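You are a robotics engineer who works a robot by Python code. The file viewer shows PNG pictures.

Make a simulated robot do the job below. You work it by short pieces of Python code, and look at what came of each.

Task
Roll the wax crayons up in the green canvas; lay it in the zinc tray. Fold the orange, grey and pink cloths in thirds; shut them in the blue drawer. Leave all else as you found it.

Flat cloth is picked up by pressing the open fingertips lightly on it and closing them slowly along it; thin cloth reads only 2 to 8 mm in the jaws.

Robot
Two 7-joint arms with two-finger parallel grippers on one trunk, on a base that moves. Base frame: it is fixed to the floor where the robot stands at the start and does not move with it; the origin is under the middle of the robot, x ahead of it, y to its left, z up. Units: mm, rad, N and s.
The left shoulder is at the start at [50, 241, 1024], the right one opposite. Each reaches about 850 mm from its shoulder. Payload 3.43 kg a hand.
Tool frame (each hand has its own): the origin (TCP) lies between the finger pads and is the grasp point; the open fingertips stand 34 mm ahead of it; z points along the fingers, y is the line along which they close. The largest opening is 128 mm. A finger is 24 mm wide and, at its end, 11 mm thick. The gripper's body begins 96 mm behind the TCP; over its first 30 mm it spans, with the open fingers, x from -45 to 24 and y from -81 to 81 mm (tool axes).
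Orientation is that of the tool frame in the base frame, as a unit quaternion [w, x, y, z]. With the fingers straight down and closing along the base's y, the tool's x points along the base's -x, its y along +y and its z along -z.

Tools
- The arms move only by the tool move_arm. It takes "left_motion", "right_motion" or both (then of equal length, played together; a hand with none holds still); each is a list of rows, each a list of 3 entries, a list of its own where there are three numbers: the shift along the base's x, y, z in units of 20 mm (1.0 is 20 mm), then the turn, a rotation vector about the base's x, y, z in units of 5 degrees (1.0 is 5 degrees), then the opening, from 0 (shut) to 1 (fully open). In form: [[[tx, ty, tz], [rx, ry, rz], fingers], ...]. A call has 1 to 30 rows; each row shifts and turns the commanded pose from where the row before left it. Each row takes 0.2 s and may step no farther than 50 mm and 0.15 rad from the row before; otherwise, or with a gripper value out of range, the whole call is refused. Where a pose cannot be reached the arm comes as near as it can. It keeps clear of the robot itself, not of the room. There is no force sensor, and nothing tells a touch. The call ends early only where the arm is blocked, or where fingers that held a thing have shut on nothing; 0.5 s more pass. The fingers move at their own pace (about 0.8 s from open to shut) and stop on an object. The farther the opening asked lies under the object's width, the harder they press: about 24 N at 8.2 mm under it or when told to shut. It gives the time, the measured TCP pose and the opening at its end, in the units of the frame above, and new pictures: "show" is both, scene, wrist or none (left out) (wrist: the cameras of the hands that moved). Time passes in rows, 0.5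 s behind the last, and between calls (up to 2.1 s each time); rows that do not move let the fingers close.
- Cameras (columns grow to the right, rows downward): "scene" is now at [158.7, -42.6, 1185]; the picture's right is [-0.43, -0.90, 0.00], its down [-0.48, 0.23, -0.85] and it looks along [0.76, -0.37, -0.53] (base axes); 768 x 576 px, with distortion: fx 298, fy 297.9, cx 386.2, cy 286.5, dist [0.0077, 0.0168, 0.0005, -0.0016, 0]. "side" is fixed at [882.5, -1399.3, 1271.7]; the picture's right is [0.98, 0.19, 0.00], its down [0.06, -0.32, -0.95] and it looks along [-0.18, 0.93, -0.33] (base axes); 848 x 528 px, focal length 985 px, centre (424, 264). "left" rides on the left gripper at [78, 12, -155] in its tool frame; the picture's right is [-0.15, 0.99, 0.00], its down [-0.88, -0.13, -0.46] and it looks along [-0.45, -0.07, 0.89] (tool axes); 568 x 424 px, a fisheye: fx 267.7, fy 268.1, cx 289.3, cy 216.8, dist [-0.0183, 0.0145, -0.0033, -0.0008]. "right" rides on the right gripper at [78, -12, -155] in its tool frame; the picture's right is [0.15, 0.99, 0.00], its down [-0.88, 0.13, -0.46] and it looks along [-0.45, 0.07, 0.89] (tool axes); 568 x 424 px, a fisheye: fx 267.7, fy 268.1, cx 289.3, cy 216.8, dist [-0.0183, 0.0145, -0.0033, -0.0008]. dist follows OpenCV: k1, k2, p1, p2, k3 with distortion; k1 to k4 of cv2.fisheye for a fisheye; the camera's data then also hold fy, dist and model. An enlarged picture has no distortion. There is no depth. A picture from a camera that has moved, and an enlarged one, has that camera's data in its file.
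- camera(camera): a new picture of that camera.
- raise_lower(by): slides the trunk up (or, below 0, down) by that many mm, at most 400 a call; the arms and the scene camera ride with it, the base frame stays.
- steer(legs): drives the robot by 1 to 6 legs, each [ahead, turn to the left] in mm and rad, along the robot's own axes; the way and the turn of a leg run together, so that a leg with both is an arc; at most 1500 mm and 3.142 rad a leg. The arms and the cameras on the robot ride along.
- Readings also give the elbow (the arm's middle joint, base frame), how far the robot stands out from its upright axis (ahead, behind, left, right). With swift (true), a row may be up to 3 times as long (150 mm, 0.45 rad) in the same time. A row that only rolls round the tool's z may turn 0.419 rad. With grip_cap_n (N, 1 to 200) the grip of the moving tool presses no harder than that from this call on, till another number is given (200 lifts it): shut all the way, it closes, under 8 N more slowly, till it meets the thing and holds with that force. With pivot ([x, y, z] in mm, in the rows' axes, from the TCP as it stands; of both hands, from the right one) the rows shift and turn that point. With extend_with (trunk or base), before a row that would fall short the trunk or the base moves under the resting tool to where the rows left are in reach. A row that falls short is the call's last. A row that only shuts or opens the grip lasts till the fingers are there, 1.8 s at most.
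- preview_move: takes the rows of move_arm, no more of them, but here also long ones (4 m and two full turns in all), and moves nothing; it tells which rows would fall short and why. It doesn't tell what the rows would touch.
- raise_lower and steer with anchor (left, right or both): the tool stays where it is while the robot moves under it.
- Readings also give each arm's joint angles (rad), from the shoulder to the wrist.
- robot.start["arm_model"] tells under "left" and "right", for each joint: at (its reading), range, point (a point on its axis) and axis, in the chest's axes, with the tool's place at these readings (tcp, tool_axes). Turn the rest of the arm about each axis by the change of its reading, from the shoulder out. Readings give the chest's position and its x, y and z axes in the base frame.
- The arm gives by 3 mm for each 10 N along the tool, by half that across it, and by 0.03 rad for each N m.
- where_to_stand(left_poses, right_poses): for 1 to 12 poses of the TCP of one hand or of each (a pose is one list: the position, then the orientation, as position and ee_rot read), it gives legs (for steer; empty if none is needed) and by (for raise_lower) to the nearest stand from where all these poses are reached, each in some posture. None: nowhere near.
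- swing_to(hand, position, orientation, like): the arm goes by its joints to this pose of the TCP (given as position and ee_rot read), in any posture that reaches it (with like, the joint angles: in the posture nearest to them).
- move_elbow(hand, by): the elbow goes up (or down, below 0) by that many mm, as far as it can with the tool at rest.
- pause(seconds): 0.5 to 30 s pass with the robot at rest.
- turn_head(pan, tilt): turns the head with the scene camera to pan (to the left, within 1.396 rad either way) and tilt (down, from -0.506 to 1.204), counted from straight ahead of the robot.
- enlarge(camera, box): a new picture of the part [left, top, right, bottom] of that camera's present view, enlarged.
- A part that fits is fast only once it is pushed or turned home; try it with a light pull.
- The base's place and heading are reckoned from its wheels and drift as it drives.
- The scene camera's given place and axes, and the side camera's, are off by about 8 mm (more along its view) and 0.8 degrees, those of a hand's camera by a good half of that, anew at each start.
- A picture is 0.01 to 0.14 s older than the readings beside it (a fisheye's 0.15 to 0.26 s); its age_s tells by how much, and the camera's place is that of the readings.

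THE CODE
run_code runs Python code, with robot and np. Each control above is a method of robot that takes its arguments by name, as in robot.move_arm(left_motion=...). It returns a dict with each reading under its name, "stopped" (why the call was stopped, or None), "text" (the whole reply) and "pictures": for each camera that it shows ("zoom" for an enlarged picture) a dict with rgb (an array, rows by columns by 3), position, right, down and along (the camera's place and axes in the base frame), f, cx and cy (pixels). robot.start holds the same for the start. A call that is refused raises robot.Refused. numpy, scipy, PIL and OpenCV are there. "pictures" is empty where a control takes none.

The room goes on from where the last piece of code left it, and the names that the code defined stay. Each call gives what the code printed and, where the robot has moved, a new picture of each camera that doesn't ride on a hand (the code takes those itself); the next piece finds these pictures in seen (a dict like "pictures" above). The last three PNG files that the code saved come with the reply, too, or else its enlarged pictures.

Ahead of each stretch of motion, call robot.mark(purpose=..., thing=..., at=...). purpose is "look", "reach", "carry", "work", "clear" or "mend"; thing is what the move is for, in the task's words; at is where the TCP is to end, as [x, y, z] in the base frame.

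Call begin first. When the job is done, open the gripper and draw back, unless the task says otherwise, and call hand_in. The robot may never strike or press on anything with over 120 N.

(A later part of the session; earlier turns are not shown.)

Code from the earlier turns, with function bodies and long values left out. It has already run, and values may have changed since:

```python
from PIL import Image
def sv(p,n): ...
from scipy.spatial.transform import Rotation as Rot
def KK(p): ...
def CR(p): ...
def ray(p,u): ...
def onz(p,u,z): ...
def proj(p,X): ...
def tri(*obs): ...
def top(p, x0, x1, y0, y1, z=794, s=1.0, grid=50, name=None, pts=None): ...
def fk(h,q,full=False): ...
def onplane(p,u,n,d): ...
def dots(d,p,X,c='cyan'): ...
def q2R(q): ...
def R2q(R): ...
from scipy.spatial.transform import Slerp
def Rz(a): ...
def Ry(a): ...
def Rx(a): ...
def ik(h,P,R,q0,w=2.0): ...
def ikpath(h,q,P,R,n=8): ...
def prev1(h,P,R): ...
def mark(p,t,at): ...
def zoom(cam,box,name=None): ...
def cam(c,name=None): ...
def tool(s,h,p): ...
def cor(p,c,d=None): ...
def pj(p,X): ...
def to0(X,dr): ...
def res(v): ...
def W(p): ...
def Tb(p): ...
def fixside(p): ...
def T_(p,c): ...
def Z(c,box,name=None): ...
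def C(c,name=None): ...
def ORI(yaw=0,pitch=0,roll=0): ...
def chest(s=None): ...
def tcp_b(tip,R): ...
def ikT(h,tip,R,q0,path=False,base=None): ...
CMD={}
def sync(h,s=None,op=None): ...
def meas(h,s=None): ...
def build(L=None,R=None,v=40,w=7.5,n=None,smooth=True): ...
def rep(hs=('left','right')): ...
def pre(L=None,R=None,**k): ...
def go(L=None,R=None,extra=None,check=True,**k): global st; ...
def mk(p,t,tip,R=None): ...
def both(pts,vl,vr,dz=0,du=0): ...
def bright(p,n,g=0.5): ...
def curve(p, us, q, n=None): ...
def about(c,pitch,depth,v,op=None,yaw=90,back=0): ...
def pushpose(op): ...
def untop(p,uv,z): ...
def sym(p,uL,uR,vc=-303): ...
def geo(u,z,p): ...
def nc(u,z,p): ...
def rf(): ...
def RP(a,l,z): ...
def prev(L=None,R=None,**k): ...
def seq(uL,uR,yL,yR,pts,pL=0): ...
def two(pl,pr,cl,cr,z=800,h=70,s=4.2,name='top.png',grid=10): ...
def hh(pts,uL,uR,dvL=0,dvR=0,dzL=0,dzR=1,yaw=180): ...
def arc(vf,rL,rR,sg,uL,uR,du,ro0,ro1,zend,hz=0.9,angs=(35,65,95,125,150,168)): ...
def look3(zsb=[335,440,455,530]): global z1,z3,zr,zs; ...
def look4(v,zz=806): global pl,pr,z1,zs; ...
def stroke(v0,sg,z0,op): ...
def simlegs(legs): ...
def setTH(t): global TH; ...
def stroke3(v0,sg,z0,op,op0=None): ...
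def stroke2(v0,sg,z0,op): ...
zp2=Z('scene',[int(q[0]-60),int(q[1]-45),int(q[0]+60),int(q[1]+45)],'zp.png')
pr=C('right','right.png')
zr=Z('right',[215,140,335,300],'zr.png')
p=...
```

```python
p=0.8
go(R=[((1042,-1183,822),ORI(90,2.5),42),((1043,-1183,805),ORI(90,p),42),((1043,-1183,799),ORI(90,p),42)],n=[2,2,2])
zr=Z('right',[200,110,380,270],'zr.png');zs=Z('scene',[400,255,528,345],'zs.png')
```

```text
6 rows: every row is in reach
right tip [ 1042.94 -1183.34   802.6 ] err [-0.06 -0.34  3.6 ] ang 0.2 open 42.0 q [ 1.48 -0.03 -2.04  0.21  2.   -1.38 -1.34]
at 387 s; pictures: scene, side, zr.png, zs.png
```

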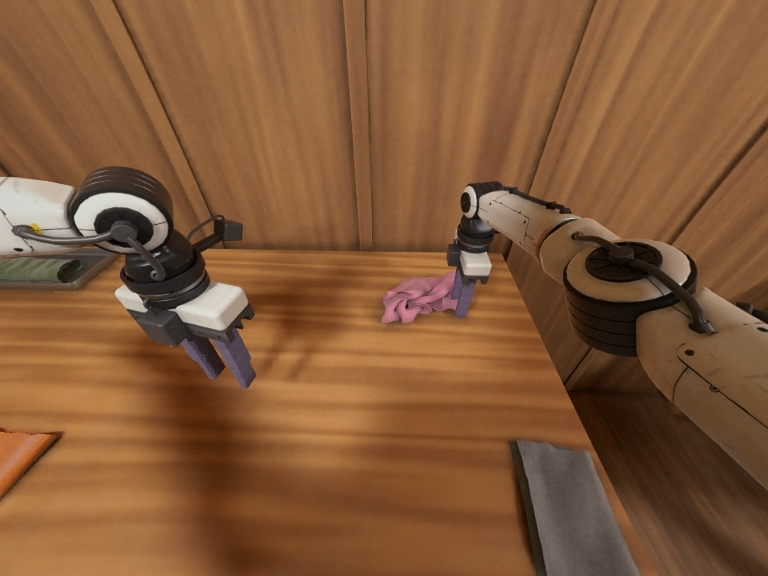

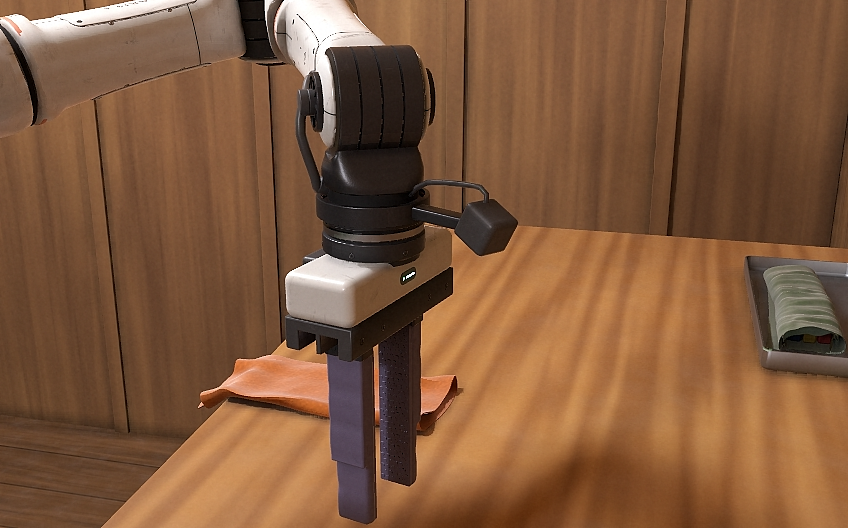

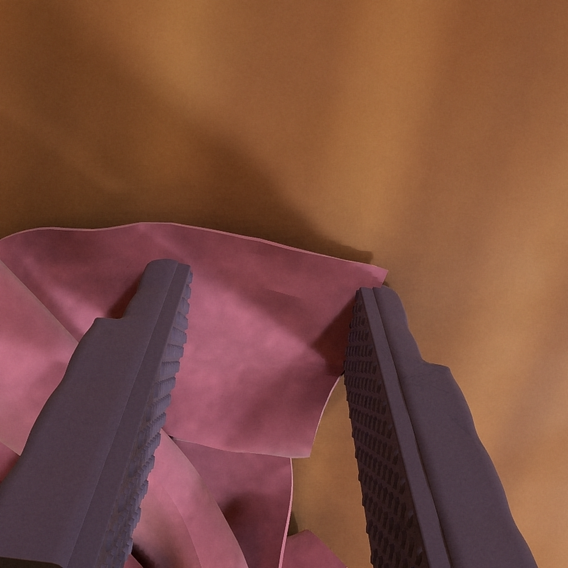

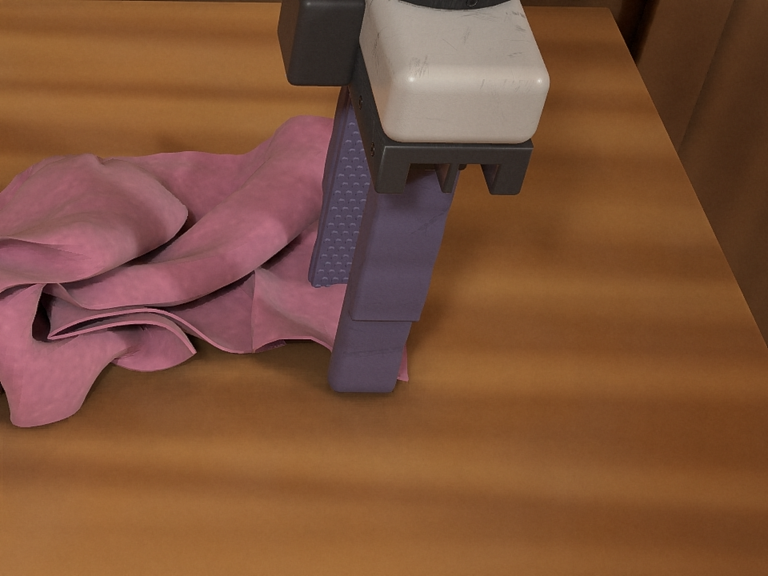

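```python
mk('work','pink cloth',(1043,-1183,800),ORI(90))
go(R=[((1043,-1183,799.8),ORI(90,p),36),((1043,-1183,799.8),ORI(90,p),0),((1043,-1183,799.8),ORI(90,p),0)],n=[1,6,1])
zr=Z('right',[200,110,380,270],'zr.png');zs=Z('scene',[370,255,498,345],'zs.png')
```

```text
8 rows: every row is in reach
right tip [ 1043.62 -1183.1    802.51] err [ 0.62 -0.1   2.71] ang 0.3 open 6.0 q [ 1.5  -0.03 -2.12  0.24  2.08 -1.36 -1.33]
at 396 s; pictures: scene, side, zr.png, zs.png
```

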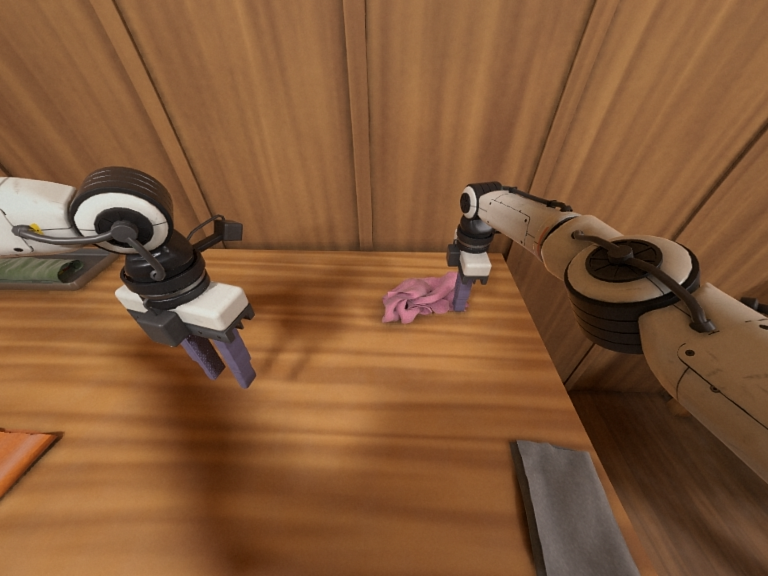

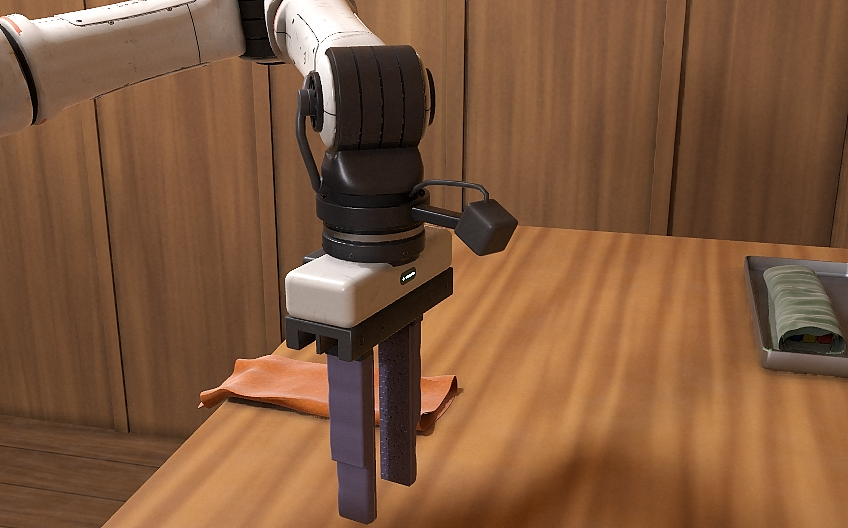

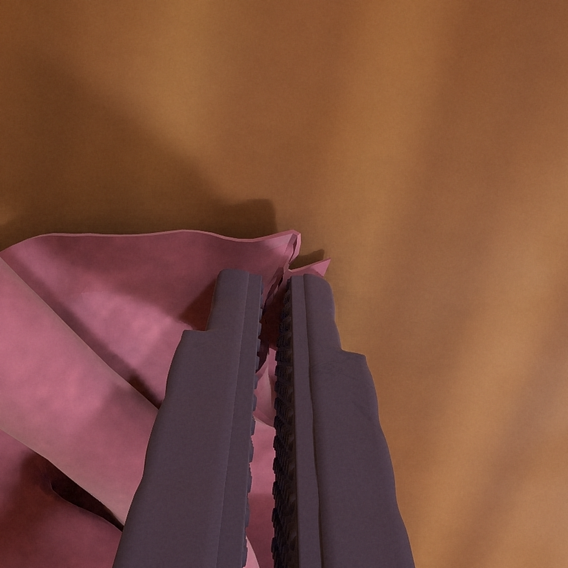

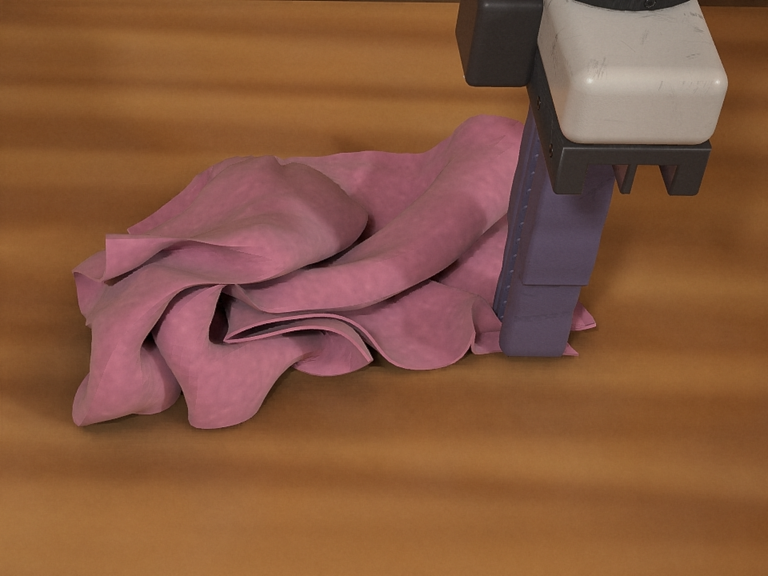

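```python
crop=Image.fromarray(pr['rgb']).crop((250,220,310,300)).resize((600,800),Image.BICUBIC);crop.save('c1.png')
zr=Z('right',[250,215,340,305],'zr.png')
zs=Z('scene',[390,285,450,330],'zs.png')
```

```text
at 396 s; pictures: c1.png, zr.png, zs.png
```

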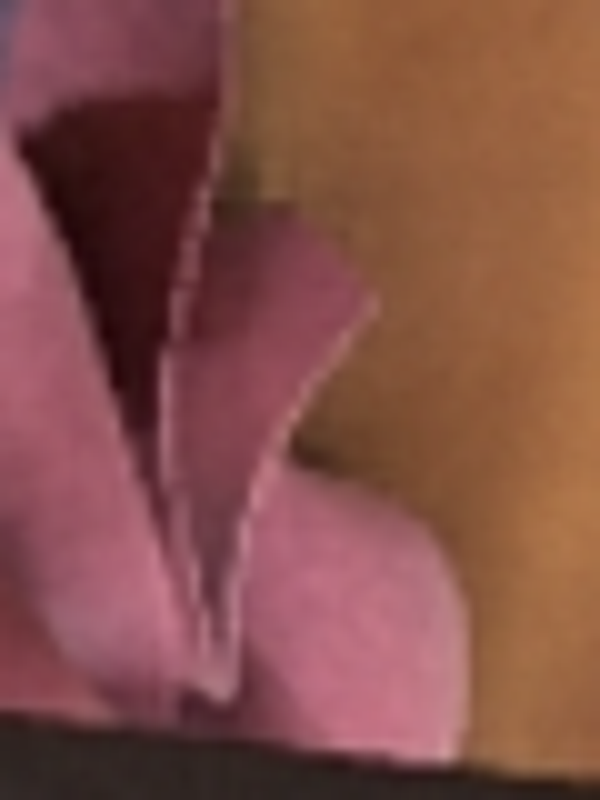

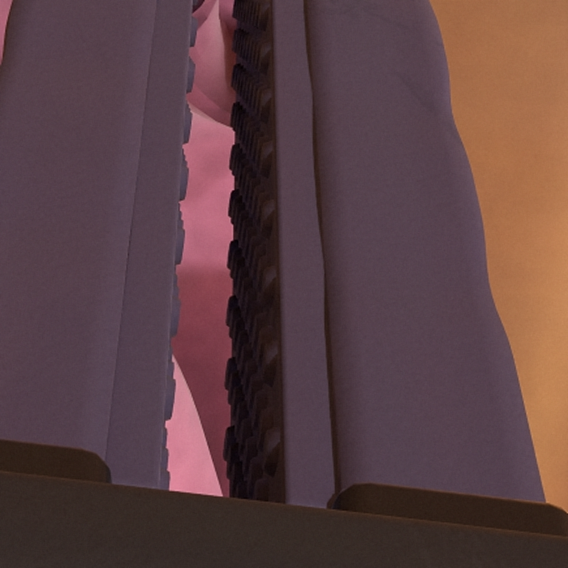

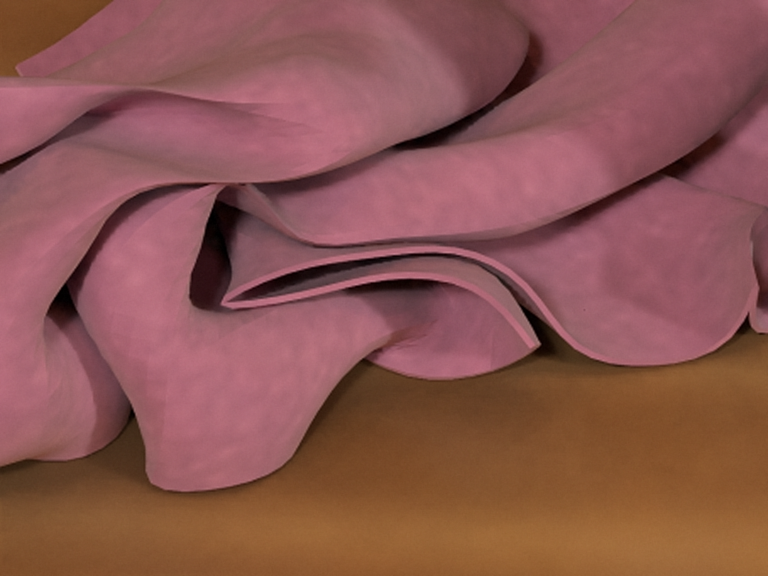

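```python
path=[((1030,-1180,850),ORI(90,5),0),((985,-1150,1020),ORI(90,22),0),((920,-1120,1180),ORI(90,40),0),((900,-1110,1255),ORI(90,48),0)]
print(prev(R=path))
mk('work','pink cloth',path[-1][0],path[-1][1])
go(R=path,n=[3,6,6,5])
st=robot.pause(seconds=1.0)
zs=Z('scene',[330,60,540,400],'zs.png');pl=C('left','left.png')
```

```text
every row is in reach
20 rows: every row is in reach
STOPPED stopped in row 4 (right hand): the held thing left the tool; the commanded pose is now the measured one
right tip [ 1026.31 -1178.35   866.47] err [ 126.31  -68.35 -388.53] ang 40.8 open 0.0 q [ 1.78  0.26 -2.13  0.95  1.97 -1.19 -0.96]
Traceback (most recent call last):
  File "code158", line 4, in <module>
    go(R=path,n=[3,6,6,5])
    ~~^^^^^^^^^^^^^^^^^^^^
  File "code16", line 65, in go
    raise RuntimeError('stopped')
RuntimeError: stopped
at 397 s; pictures: scene, side
```

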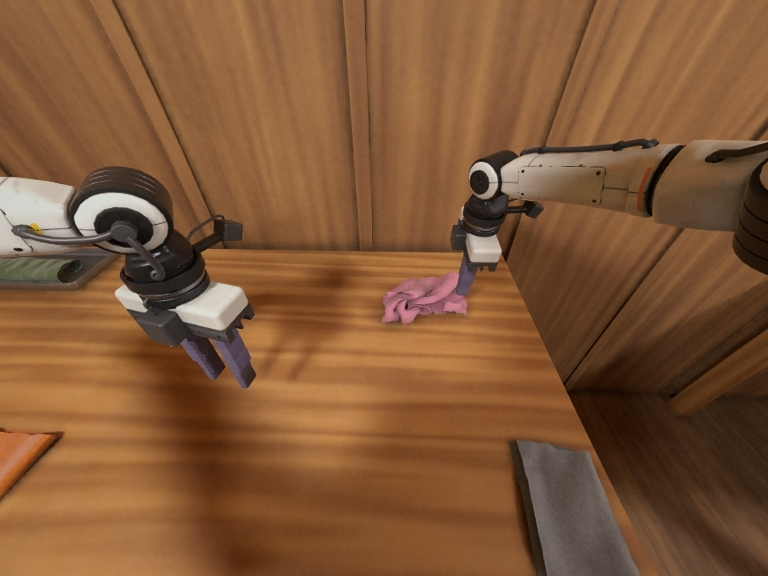

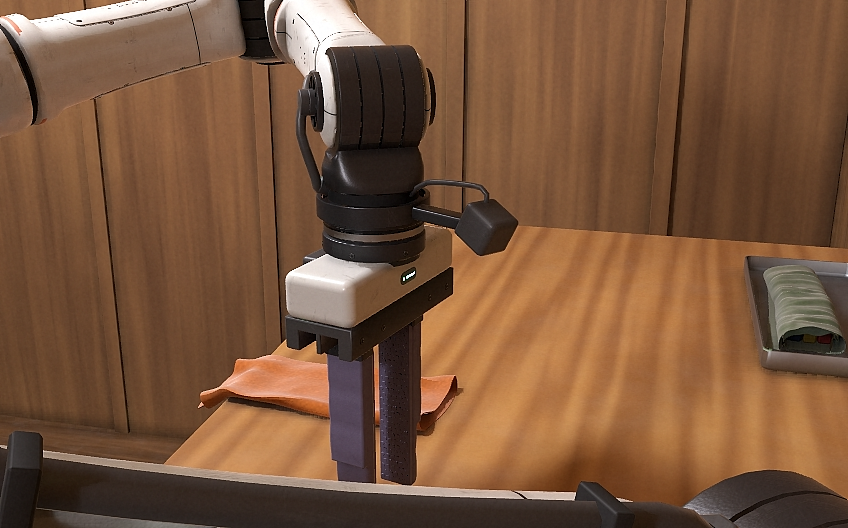

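```python
zr=Z('right',[200,110,380,290],'zr.png');zs=Z('scene',[370,255,498,345],'zs.png')
pr=C('right');top(pr,980,1120,-1230,-1080,z=803,s=5,grid=10,name='top.png')
```

```text
at 397 s; pictures: zr.png, zs.png, top.png
```

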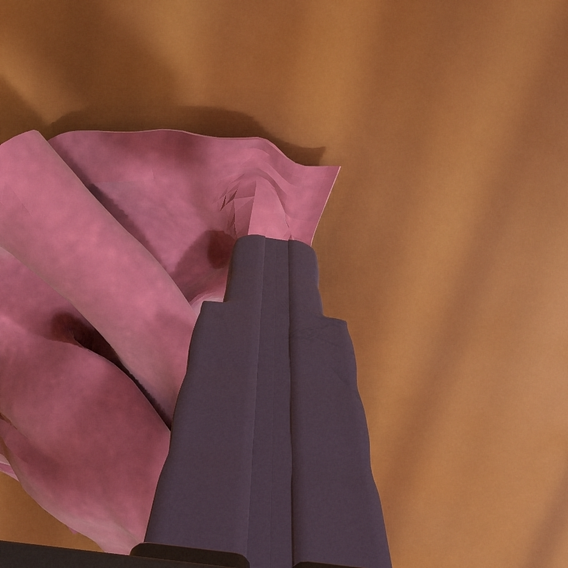

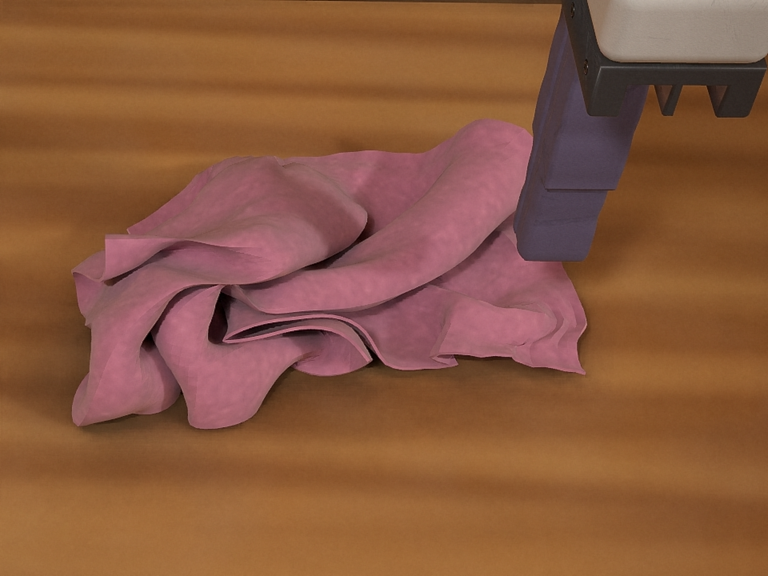

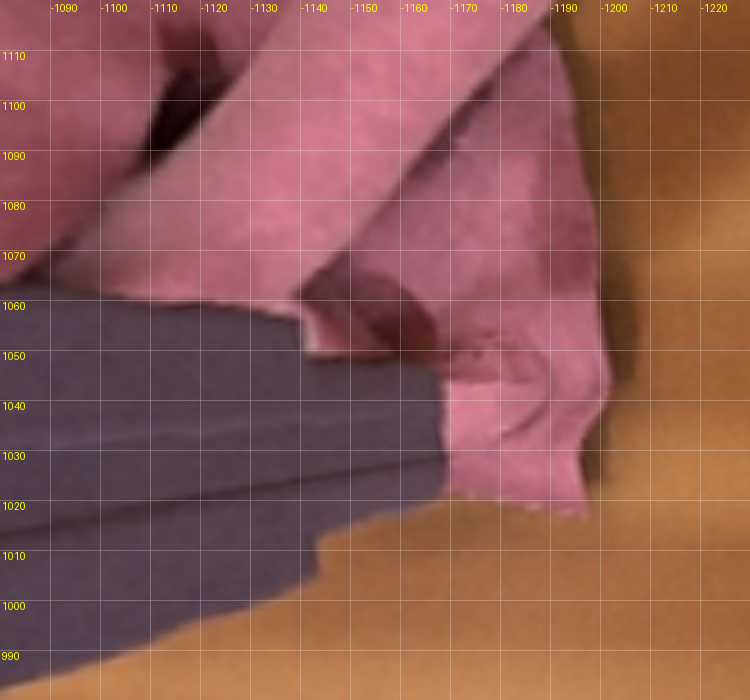

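```python
mk('mend','pink cloth',(1043,-1179,801),ORI(90))
R8=ORI(90,0.9)
go(R=[((1041,-1179,826),ORI(90,3),48),((1043,-1179,808),R8,48),((1043,-1179,800.6),R8,48),((1043,-1179,800.6),R8,48),((1043,-1179,800.6),R8,14)],n=[3,2,2,1,6])
zr=Z('right',[200,110,380,270],'zr.png');zs=Z('scene',[400,265,498,338],'zs.png')
```

```text
14 rows: every row is in reach
right tip [ 1042.2  -1178.84   802.5 ] err [-0.8   0.16  1.9 ] ang 0.1 open 14.5 q [ 1.44 -0.05 -1.68  0.16  1.65 -1.41 -1.35]
at 401 s; pictures: scene, side, zr.png, zs.png
```

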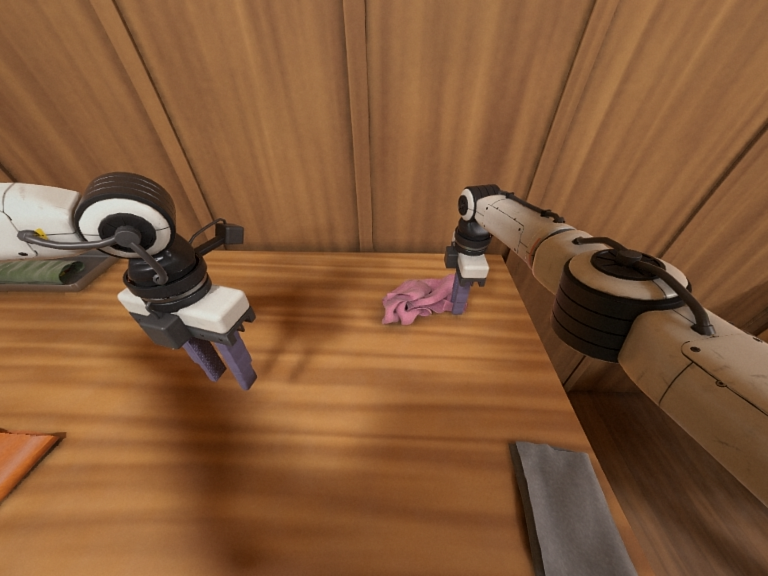

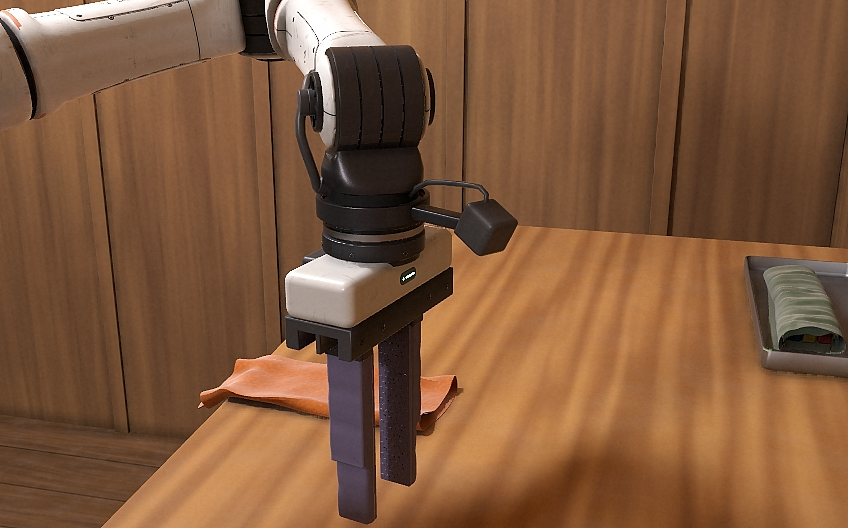

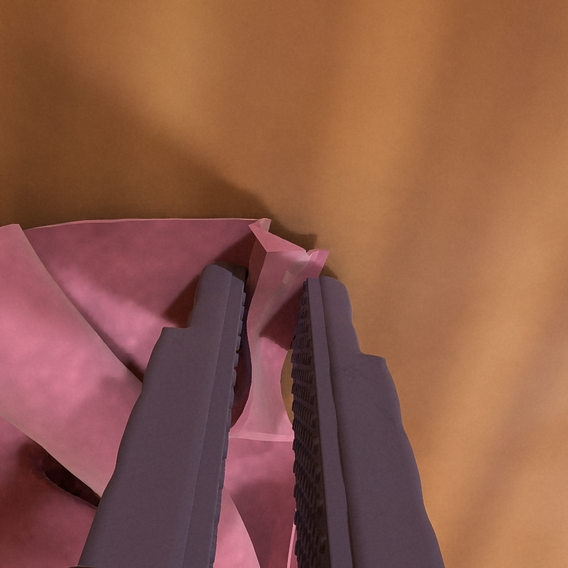

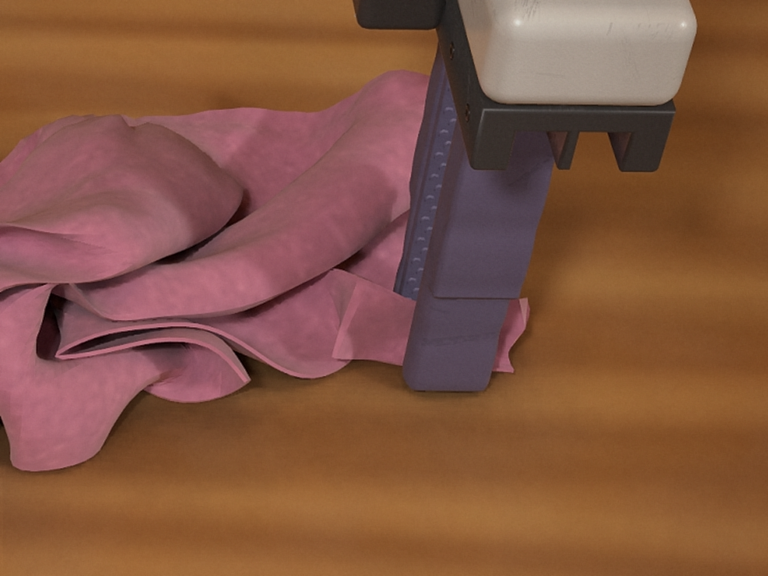

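```python
go(R=[((1043,-1179,801.5),R8,0),((1043,-1179,801.5),R8,0),((1036,-1177,825),ORI(90,3),0)],n=[2,2,3])
zr=Z('right',[200,110,380,270],'zr.png')
```

```text
7 rows: every row is in reach
right tip [ 1035.24 -1176.69   824.84] err [-0.76  0.31 -0.16] ang 0.2 open 2.7 q [ 1.5   0.17 -1.7   0.63  1.62 -1.38 -1.1 ]
at 403 s; pictures: scene, side, zr.png
```

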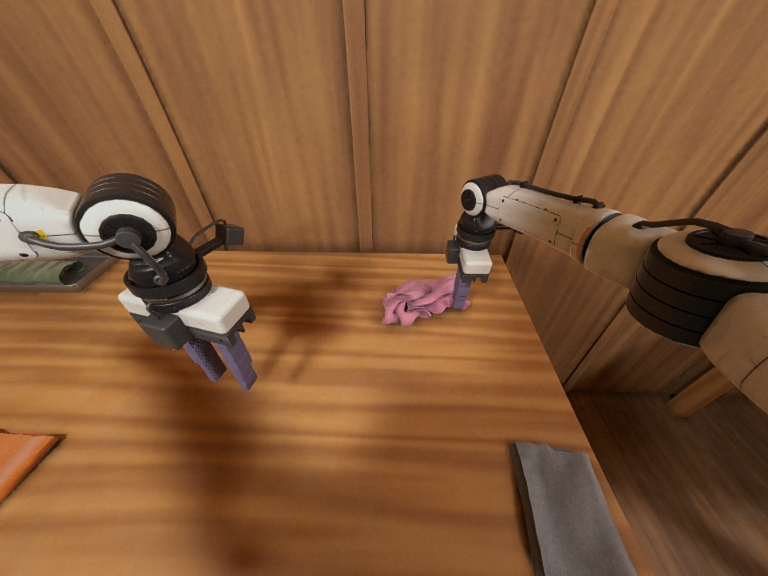

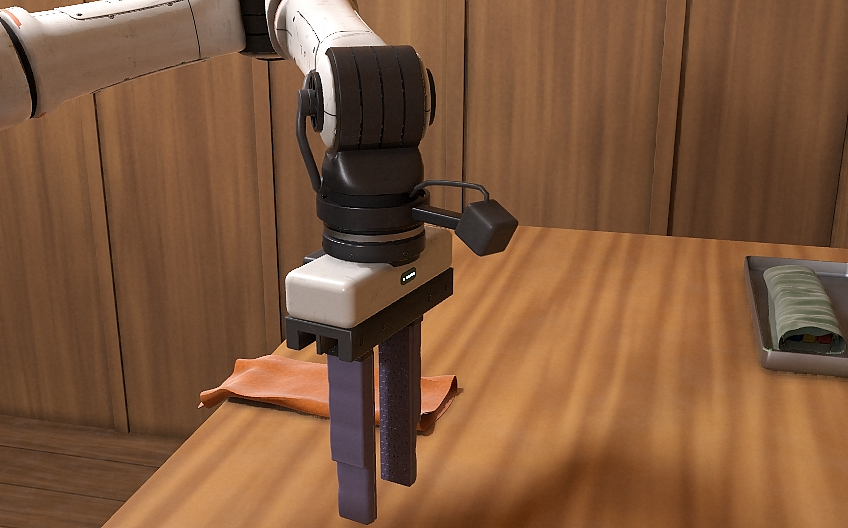

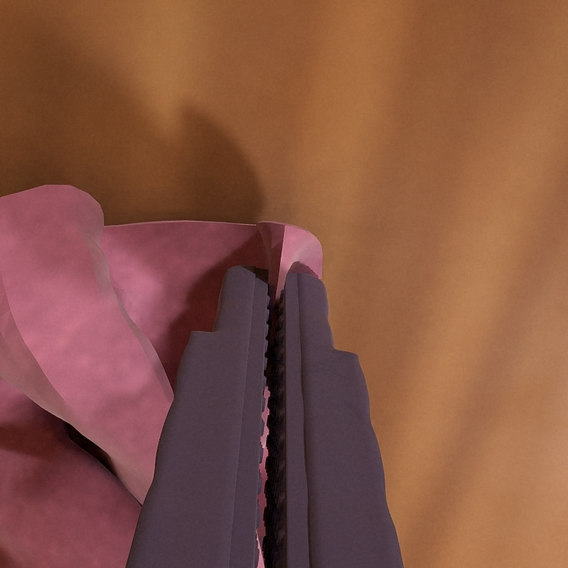

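```python
path=[((1020,-1170,880),ORI(90,8),0),((985,-1150,1020),ORI(90,22),0),((920,-1120,1180),ORI(90,40),0),((900,-1110,1255),ORI(90,48),0)]
mk('work','pink cloth',path[-1][0],path[-1][1])
go(R=path,n=[3,6,6,6])
zs=Z('scene',[330,60,540,400],'zs.png');pl=C('left','left.png')
```

```text
21 rows: every row is in reach
right tip [  899.52 -1109.57  1255.04] err [-0.48  0.43  0.04] ang 0.3 open 2.7 q [ 2.3   0.5  -1.45  1.79  1.49 -1.66 -0.27]
at 408 s; pictures: scene, side, zs.png, left.png
```

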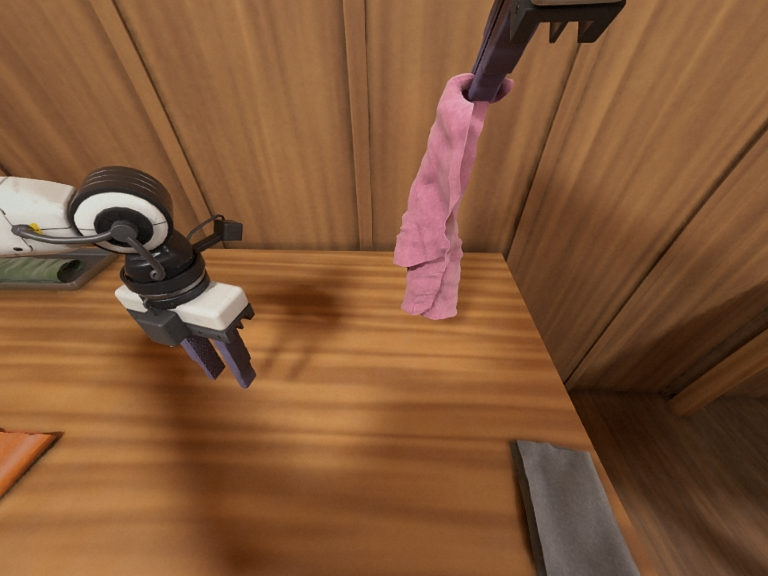

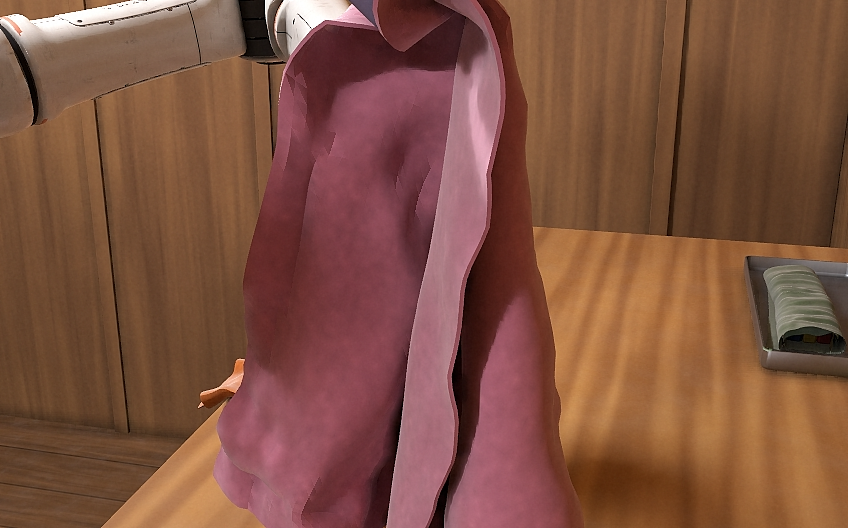

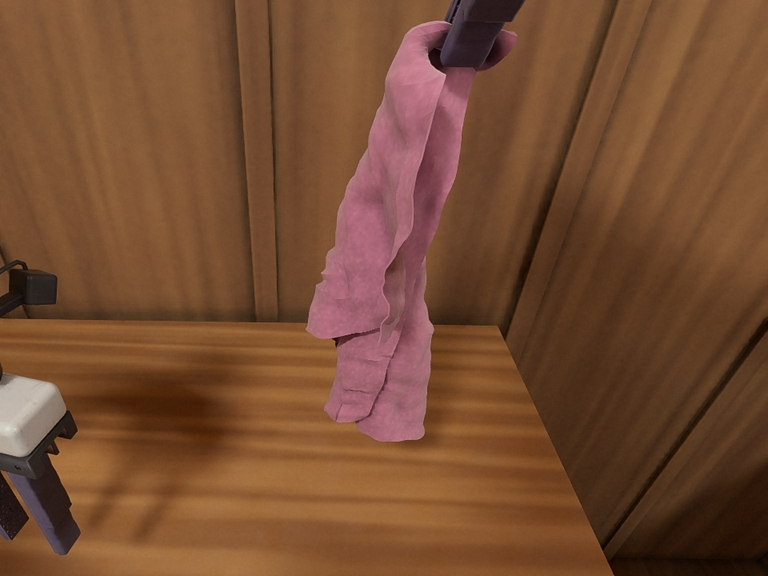

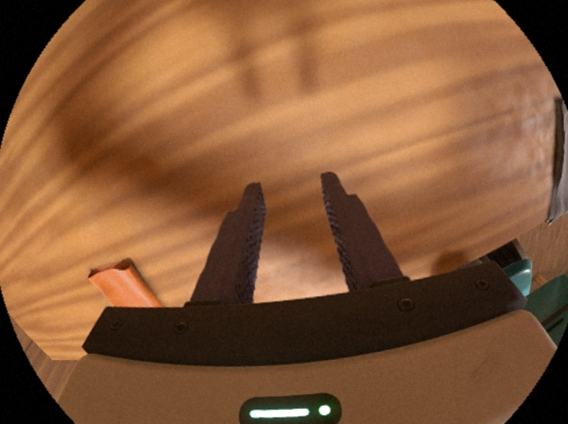

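```python
zs=Z('scene',[380,205,500,295],'zs.png');pr=C('right','right.png')
zr=Z('right',[250,100,480,330],'zr.png')
```

```text
at 411 s; pictures: zs.png, right.png, zr.png
```

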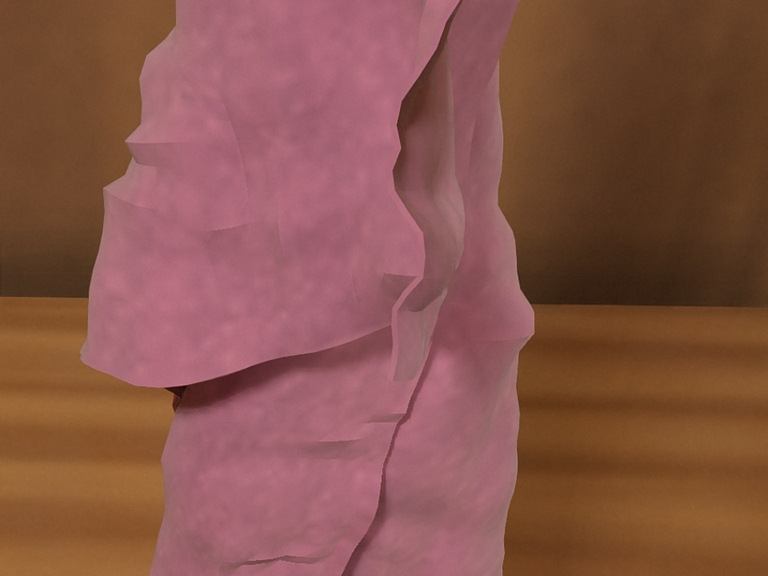

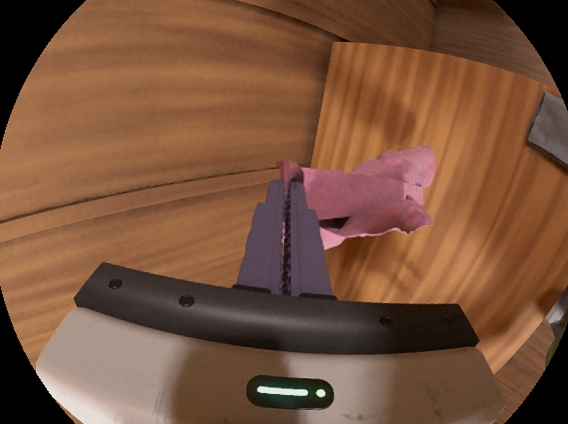

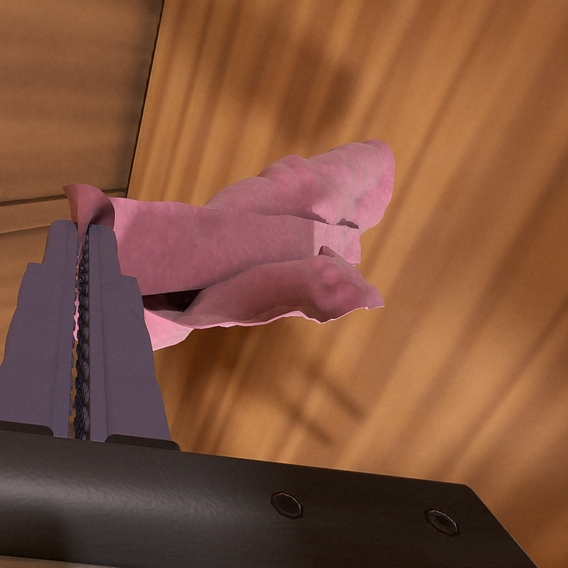

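```python
zs=Z('scene',[405,215,485,290],'zs.png');zr=Z('right',[370,170,450,250],'zr.png')
z1=Z('side',[150,300,450,528],'z1.png')
print(zs['position'],zr['position'],z1['position'])
```

```text
[  544.17 -1020.49  1304.19] [  767.26 -1188.06  1386.41] [  967.64 -1336.37  1271.71]
at 411 s; pictures: zs.png, zr.png, z1.png
```

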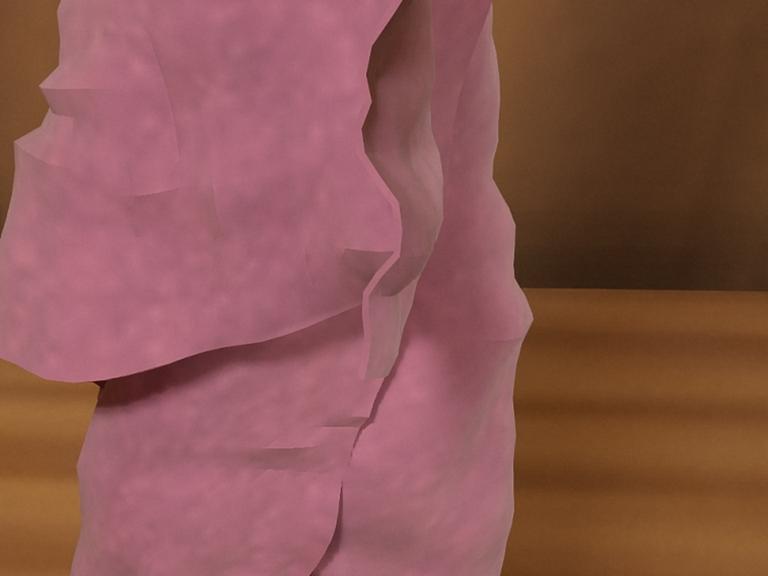

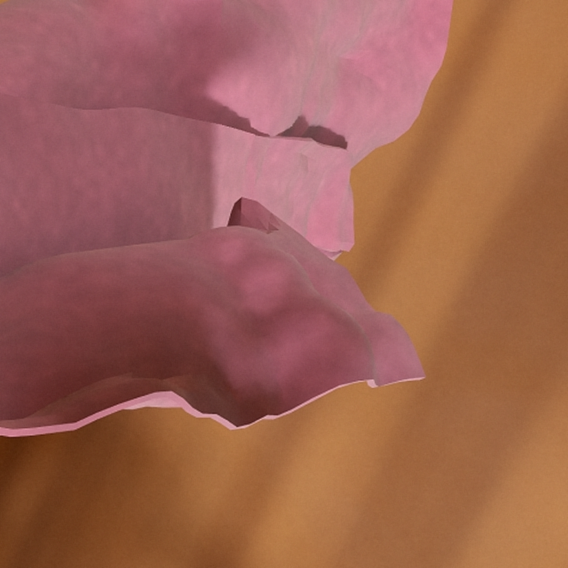

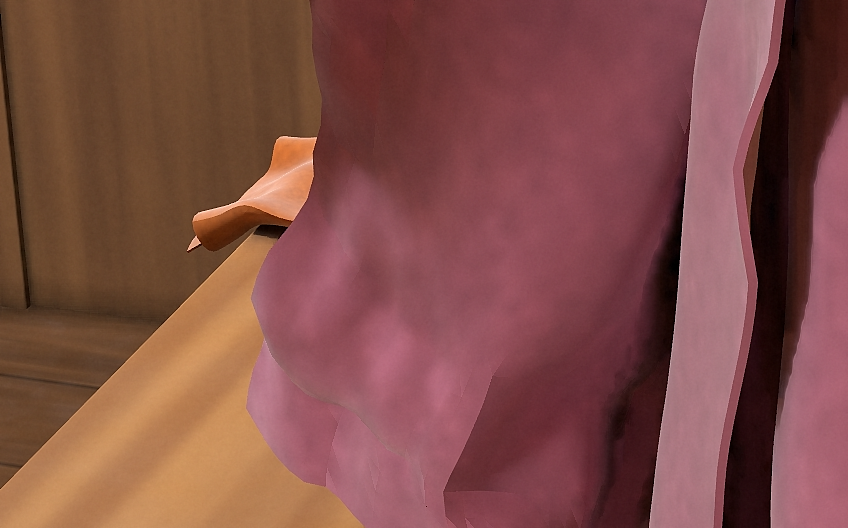

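```python
for a,b in [((366,379),(424,378)),((366,295),(375,386)),((398,252),(368,381)),((363,150),(236,428)),((385,378),(405,325)),((415,283),(375,310)),((442,200),(300,240))]:
    print(a,b,tri((zs,a),(zr,b)))
# follow the edge: intersect rays with the right camera's edge curve
E2=np.array([(424,378),(400,381),(375,386),(368,381),(330,390),(300,404),(270,418),(236,428),(215,420),(190,410),(170,393),(140,398),(100,415),(70,428),(30,433),(0,433)],float)
E2=np.concatenate([np.linspace(E2[i],E2[i+1],8,endpoint=False) for i in range(len(E2)-1)])
for a in [(366,379),(366,335),(366,295),(398,252),(398,205),(363,150),(368,100),(370,50),(400,0)]:
    r=[tri((zs,a),(zr,tuple(b))) for b in E2];i=int(np.argmin([x[1].sum() for x in r]));print(a,E2[i],np.round(r[i][0],1),np.round(r[i][1],1))
```

```text
(366, 379) (424, 378) (array([  822.91, -1081.28,  1093.41]), array([0.84, 0.84]))
(366, 295) (375, 386) (array([  827.29, -1080.44,  1105.65]), array([0.57, 0.57]))
(398, 252) (368, 381) (array([  826.85, -1083.97,  1113.8 ]), array([0.65, 0.65]))
(363, 150) (236, 428) (array([  837.67, -1075.15,  1127.63]), array([4.91, 4.91]))
(385, 378) (405, 325) (array([  831.2 , -1086.53,  1086.99]), array([0.31, 0.31]))
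(415, 283) (375, 310) (array([  834.31, -1090.67,  1101.87]), array([1.14, 1.14]))
(442, 200) (300, 240) (array([  850.55, -1097.61,  1105.62]), array([2.38, 2.38]))
(366, 379) [424. 378.] [  822.9 -1081.3  1093.4] [0.8 0.8]
(366, 335) [406.   380.25] [  824.5 -1081.2  1099.9] [0.1 0.1]
(366, 295) [381.25 384.75] [  826.7 -1080.7  1105.7] [0.1 0.1]
(398, 252) [381.25 384.75] [  824.8 -1084.1  1114.7] [0. 0.]
(398, 205) [349.  385.5] [  828.1 -1083.8  1120.6] [0.1 0.1]
(363, 150) [292.5 407.5] [  833.4 -1078.3  1126.7] [0.2 0.2]
(368, 100) [270. 418.] [  834.  -1078.1  1134.6] [0.1 0.1]
(370, 50) [244.5 425.5] [  835.5 -1077.8  1141.7] [0.1 0.1]
(400, 0) [236. 428.] [  834.1 -1080.6  1150.3] [0. 0.]
at 411 s; pictures: none, as the robot has not moved
```

```python
def RH(az,el=0):
    "fingers toward azimuth az, raised by el; camera on top"
    a,e=np.radians([az,el]);z=np.array([np.cos(a)*np.cos(e),np.sin(a)*np.cos(e),np.sin(e)]);x=np.array([-np.cos(a)*np.sin(e),-np.sin(a)*np.sin(e),np.cos(e)]);return np.c_[x,np.cross(z,x),z]
Cc=np.array([825.,-1082,1108])
for az in (-40,-48,-55):
    Rg=RH(az);mid=Slerp([0,1],Rot.from_matrix([CMD['left'][1],Rg]))(0.55).as_matrix()
    print(az,prev(L=[((790,-900,1000),mid),(Cc-45*Rg[:,2],Rg),(Cc+25*Rg[:,2],Rg)])[:260])
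```

```text
-40 left hand would fall short: row 1, 2, 3 (row 1: joint 4 at its end (1 is at the shoulder); short by 38.0 mm and 0.279 rad; another posture of the arm reaches the last pose; with extend_with the robot looks for a place from which the rows are in reach)
-48 left hand would fall short: row 1, 2, 3 (row 1: joint 4 at its end (1 is at the shoulder); short by 32.0 mm and 0.227 rad; another posture of the arm reaches the last pose; with extend_with the robot looks for a place from which the rows are in reach)
-55 left hand would fall short: row 1, 2, 3 (row 1: joint 4 at its end (1 is at the shoulder); short by 22.0 mm and 0.175 rad; another posture of the arm reaches the last pose; with extend_with the robot looks for a place from which the rows are in reach)
at 411 s; pictures: scene, side
```

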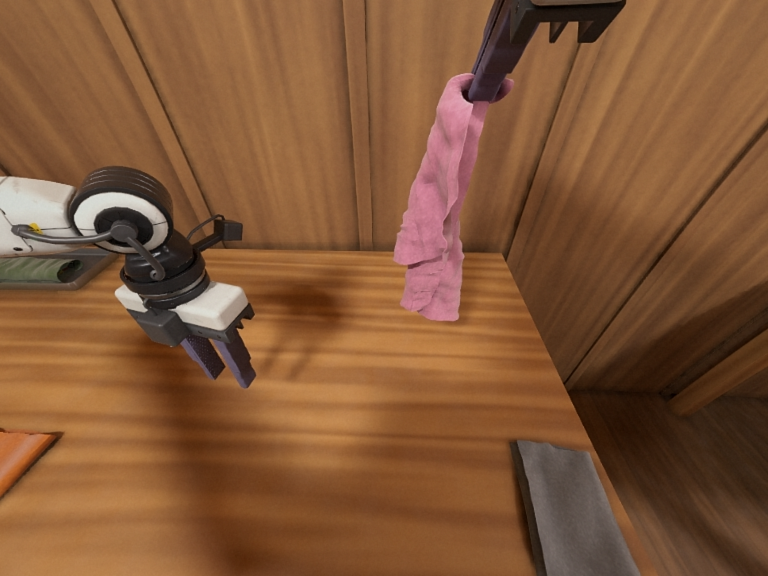

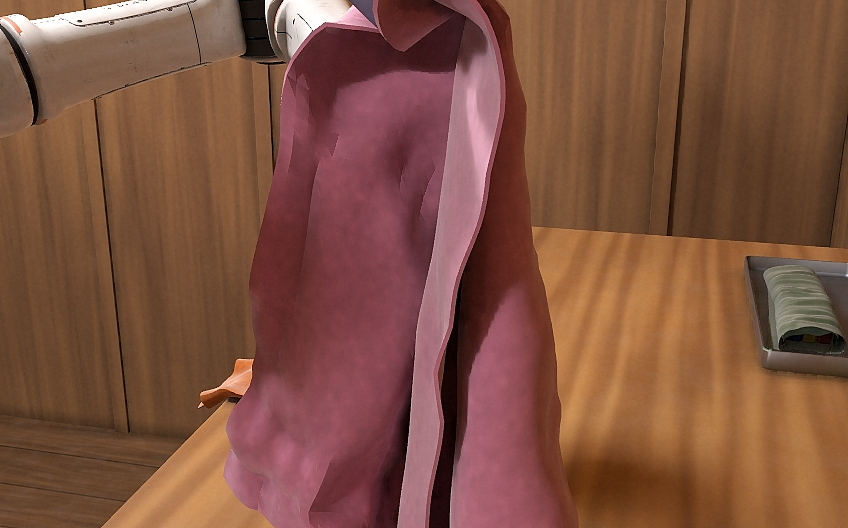

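```python
for d in (80,100,130):
  for az in (-40,-50):
    Rg=RH(az);mid=Slerp([0,1],Rot.from_matrix([CMD['left'][1],Rg]))(0.55).as_matrix();C2=Cc+[d,0,0]
    print(d,az,prev(L=[((860,-900,1000),mid),(C2-35*Rg[:,2],Rg),(C2+25*Rg[:,2],Rg)])[:160])
print(prev(R=[((990,-1110,1255),ORI(90,48))]))
```

```text
80 -40 left hand would fall short: row 3 (row 3: the arm would meet the robot's body; short by 19.0 mm and 0.0 rad; another posture of the arm reaches the last pose; w
80 -50 every row is in reach
100 -40 every row is in reach
100 -50 every row is in reach
130 -40 every row is in reach
130 -50 every row is in reach
every row is in reach
at 411 s; pictures: scene, side
```

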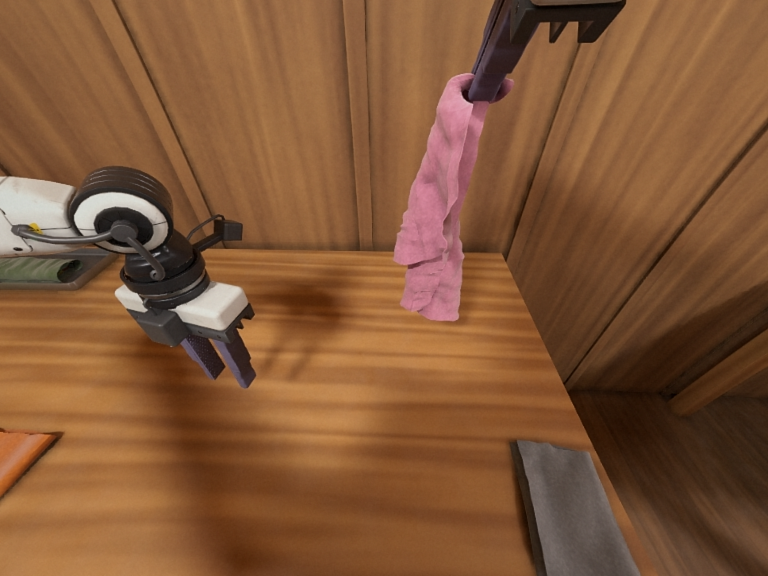

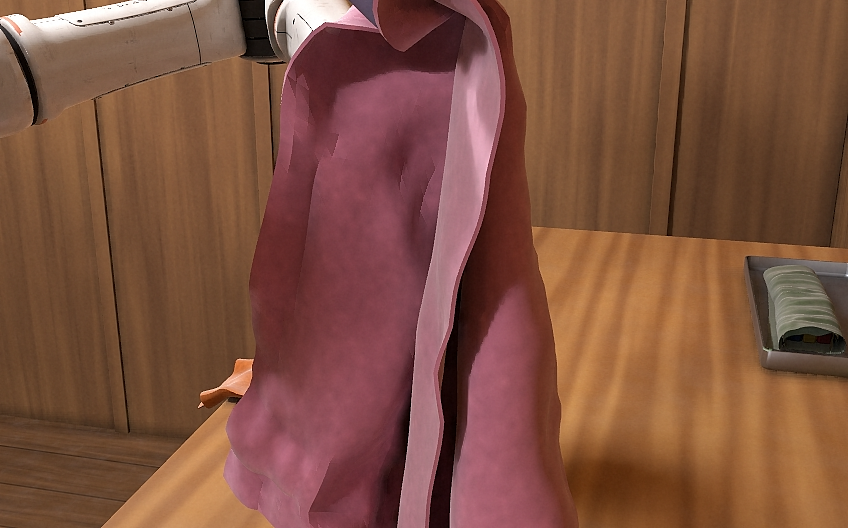

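```python
mk('work','pink cloth',(900,-1110,1255),ORI(90,48))
st=robot.steer(legs=[[-95,0]],anchor='right'); print(st['stopped'],rf(),st['t'])
sync('left',op=42);sync('right',op=0);rep()
ps=C('scene');q=pj(ps,(828,-1082,1110));print(q)
zs=Z('scene',[int(q[0]-45),int(q[1]-35),int(q[0]+45),int(q[1]+35)],'zs.png');zr=Z('right',[370,170,450,250],'zr.png')
```

```text
None (array([  291.81, -1024.01,  1153.6 ]), np.float64(0.4291655872691255)) 413.6
left tip [ 689.87 -790.67  905.1 ] err [0. 0. 0.] ang 0.0 open 42.3 q [ 1.89  0.94 -1.88  2.05 -1.43  1.45  0.81]
right tip [  899.03 -1111.31  1254.74] err [0. 0. 0.] ang 0.0 open 2.7 q [ 2.21  0.4  -1.52  1.48  1.39 -1.52 -0.49]
[434.11 209.43]
at 414 s; pictures: scene, side, zs.png, zr.png
```

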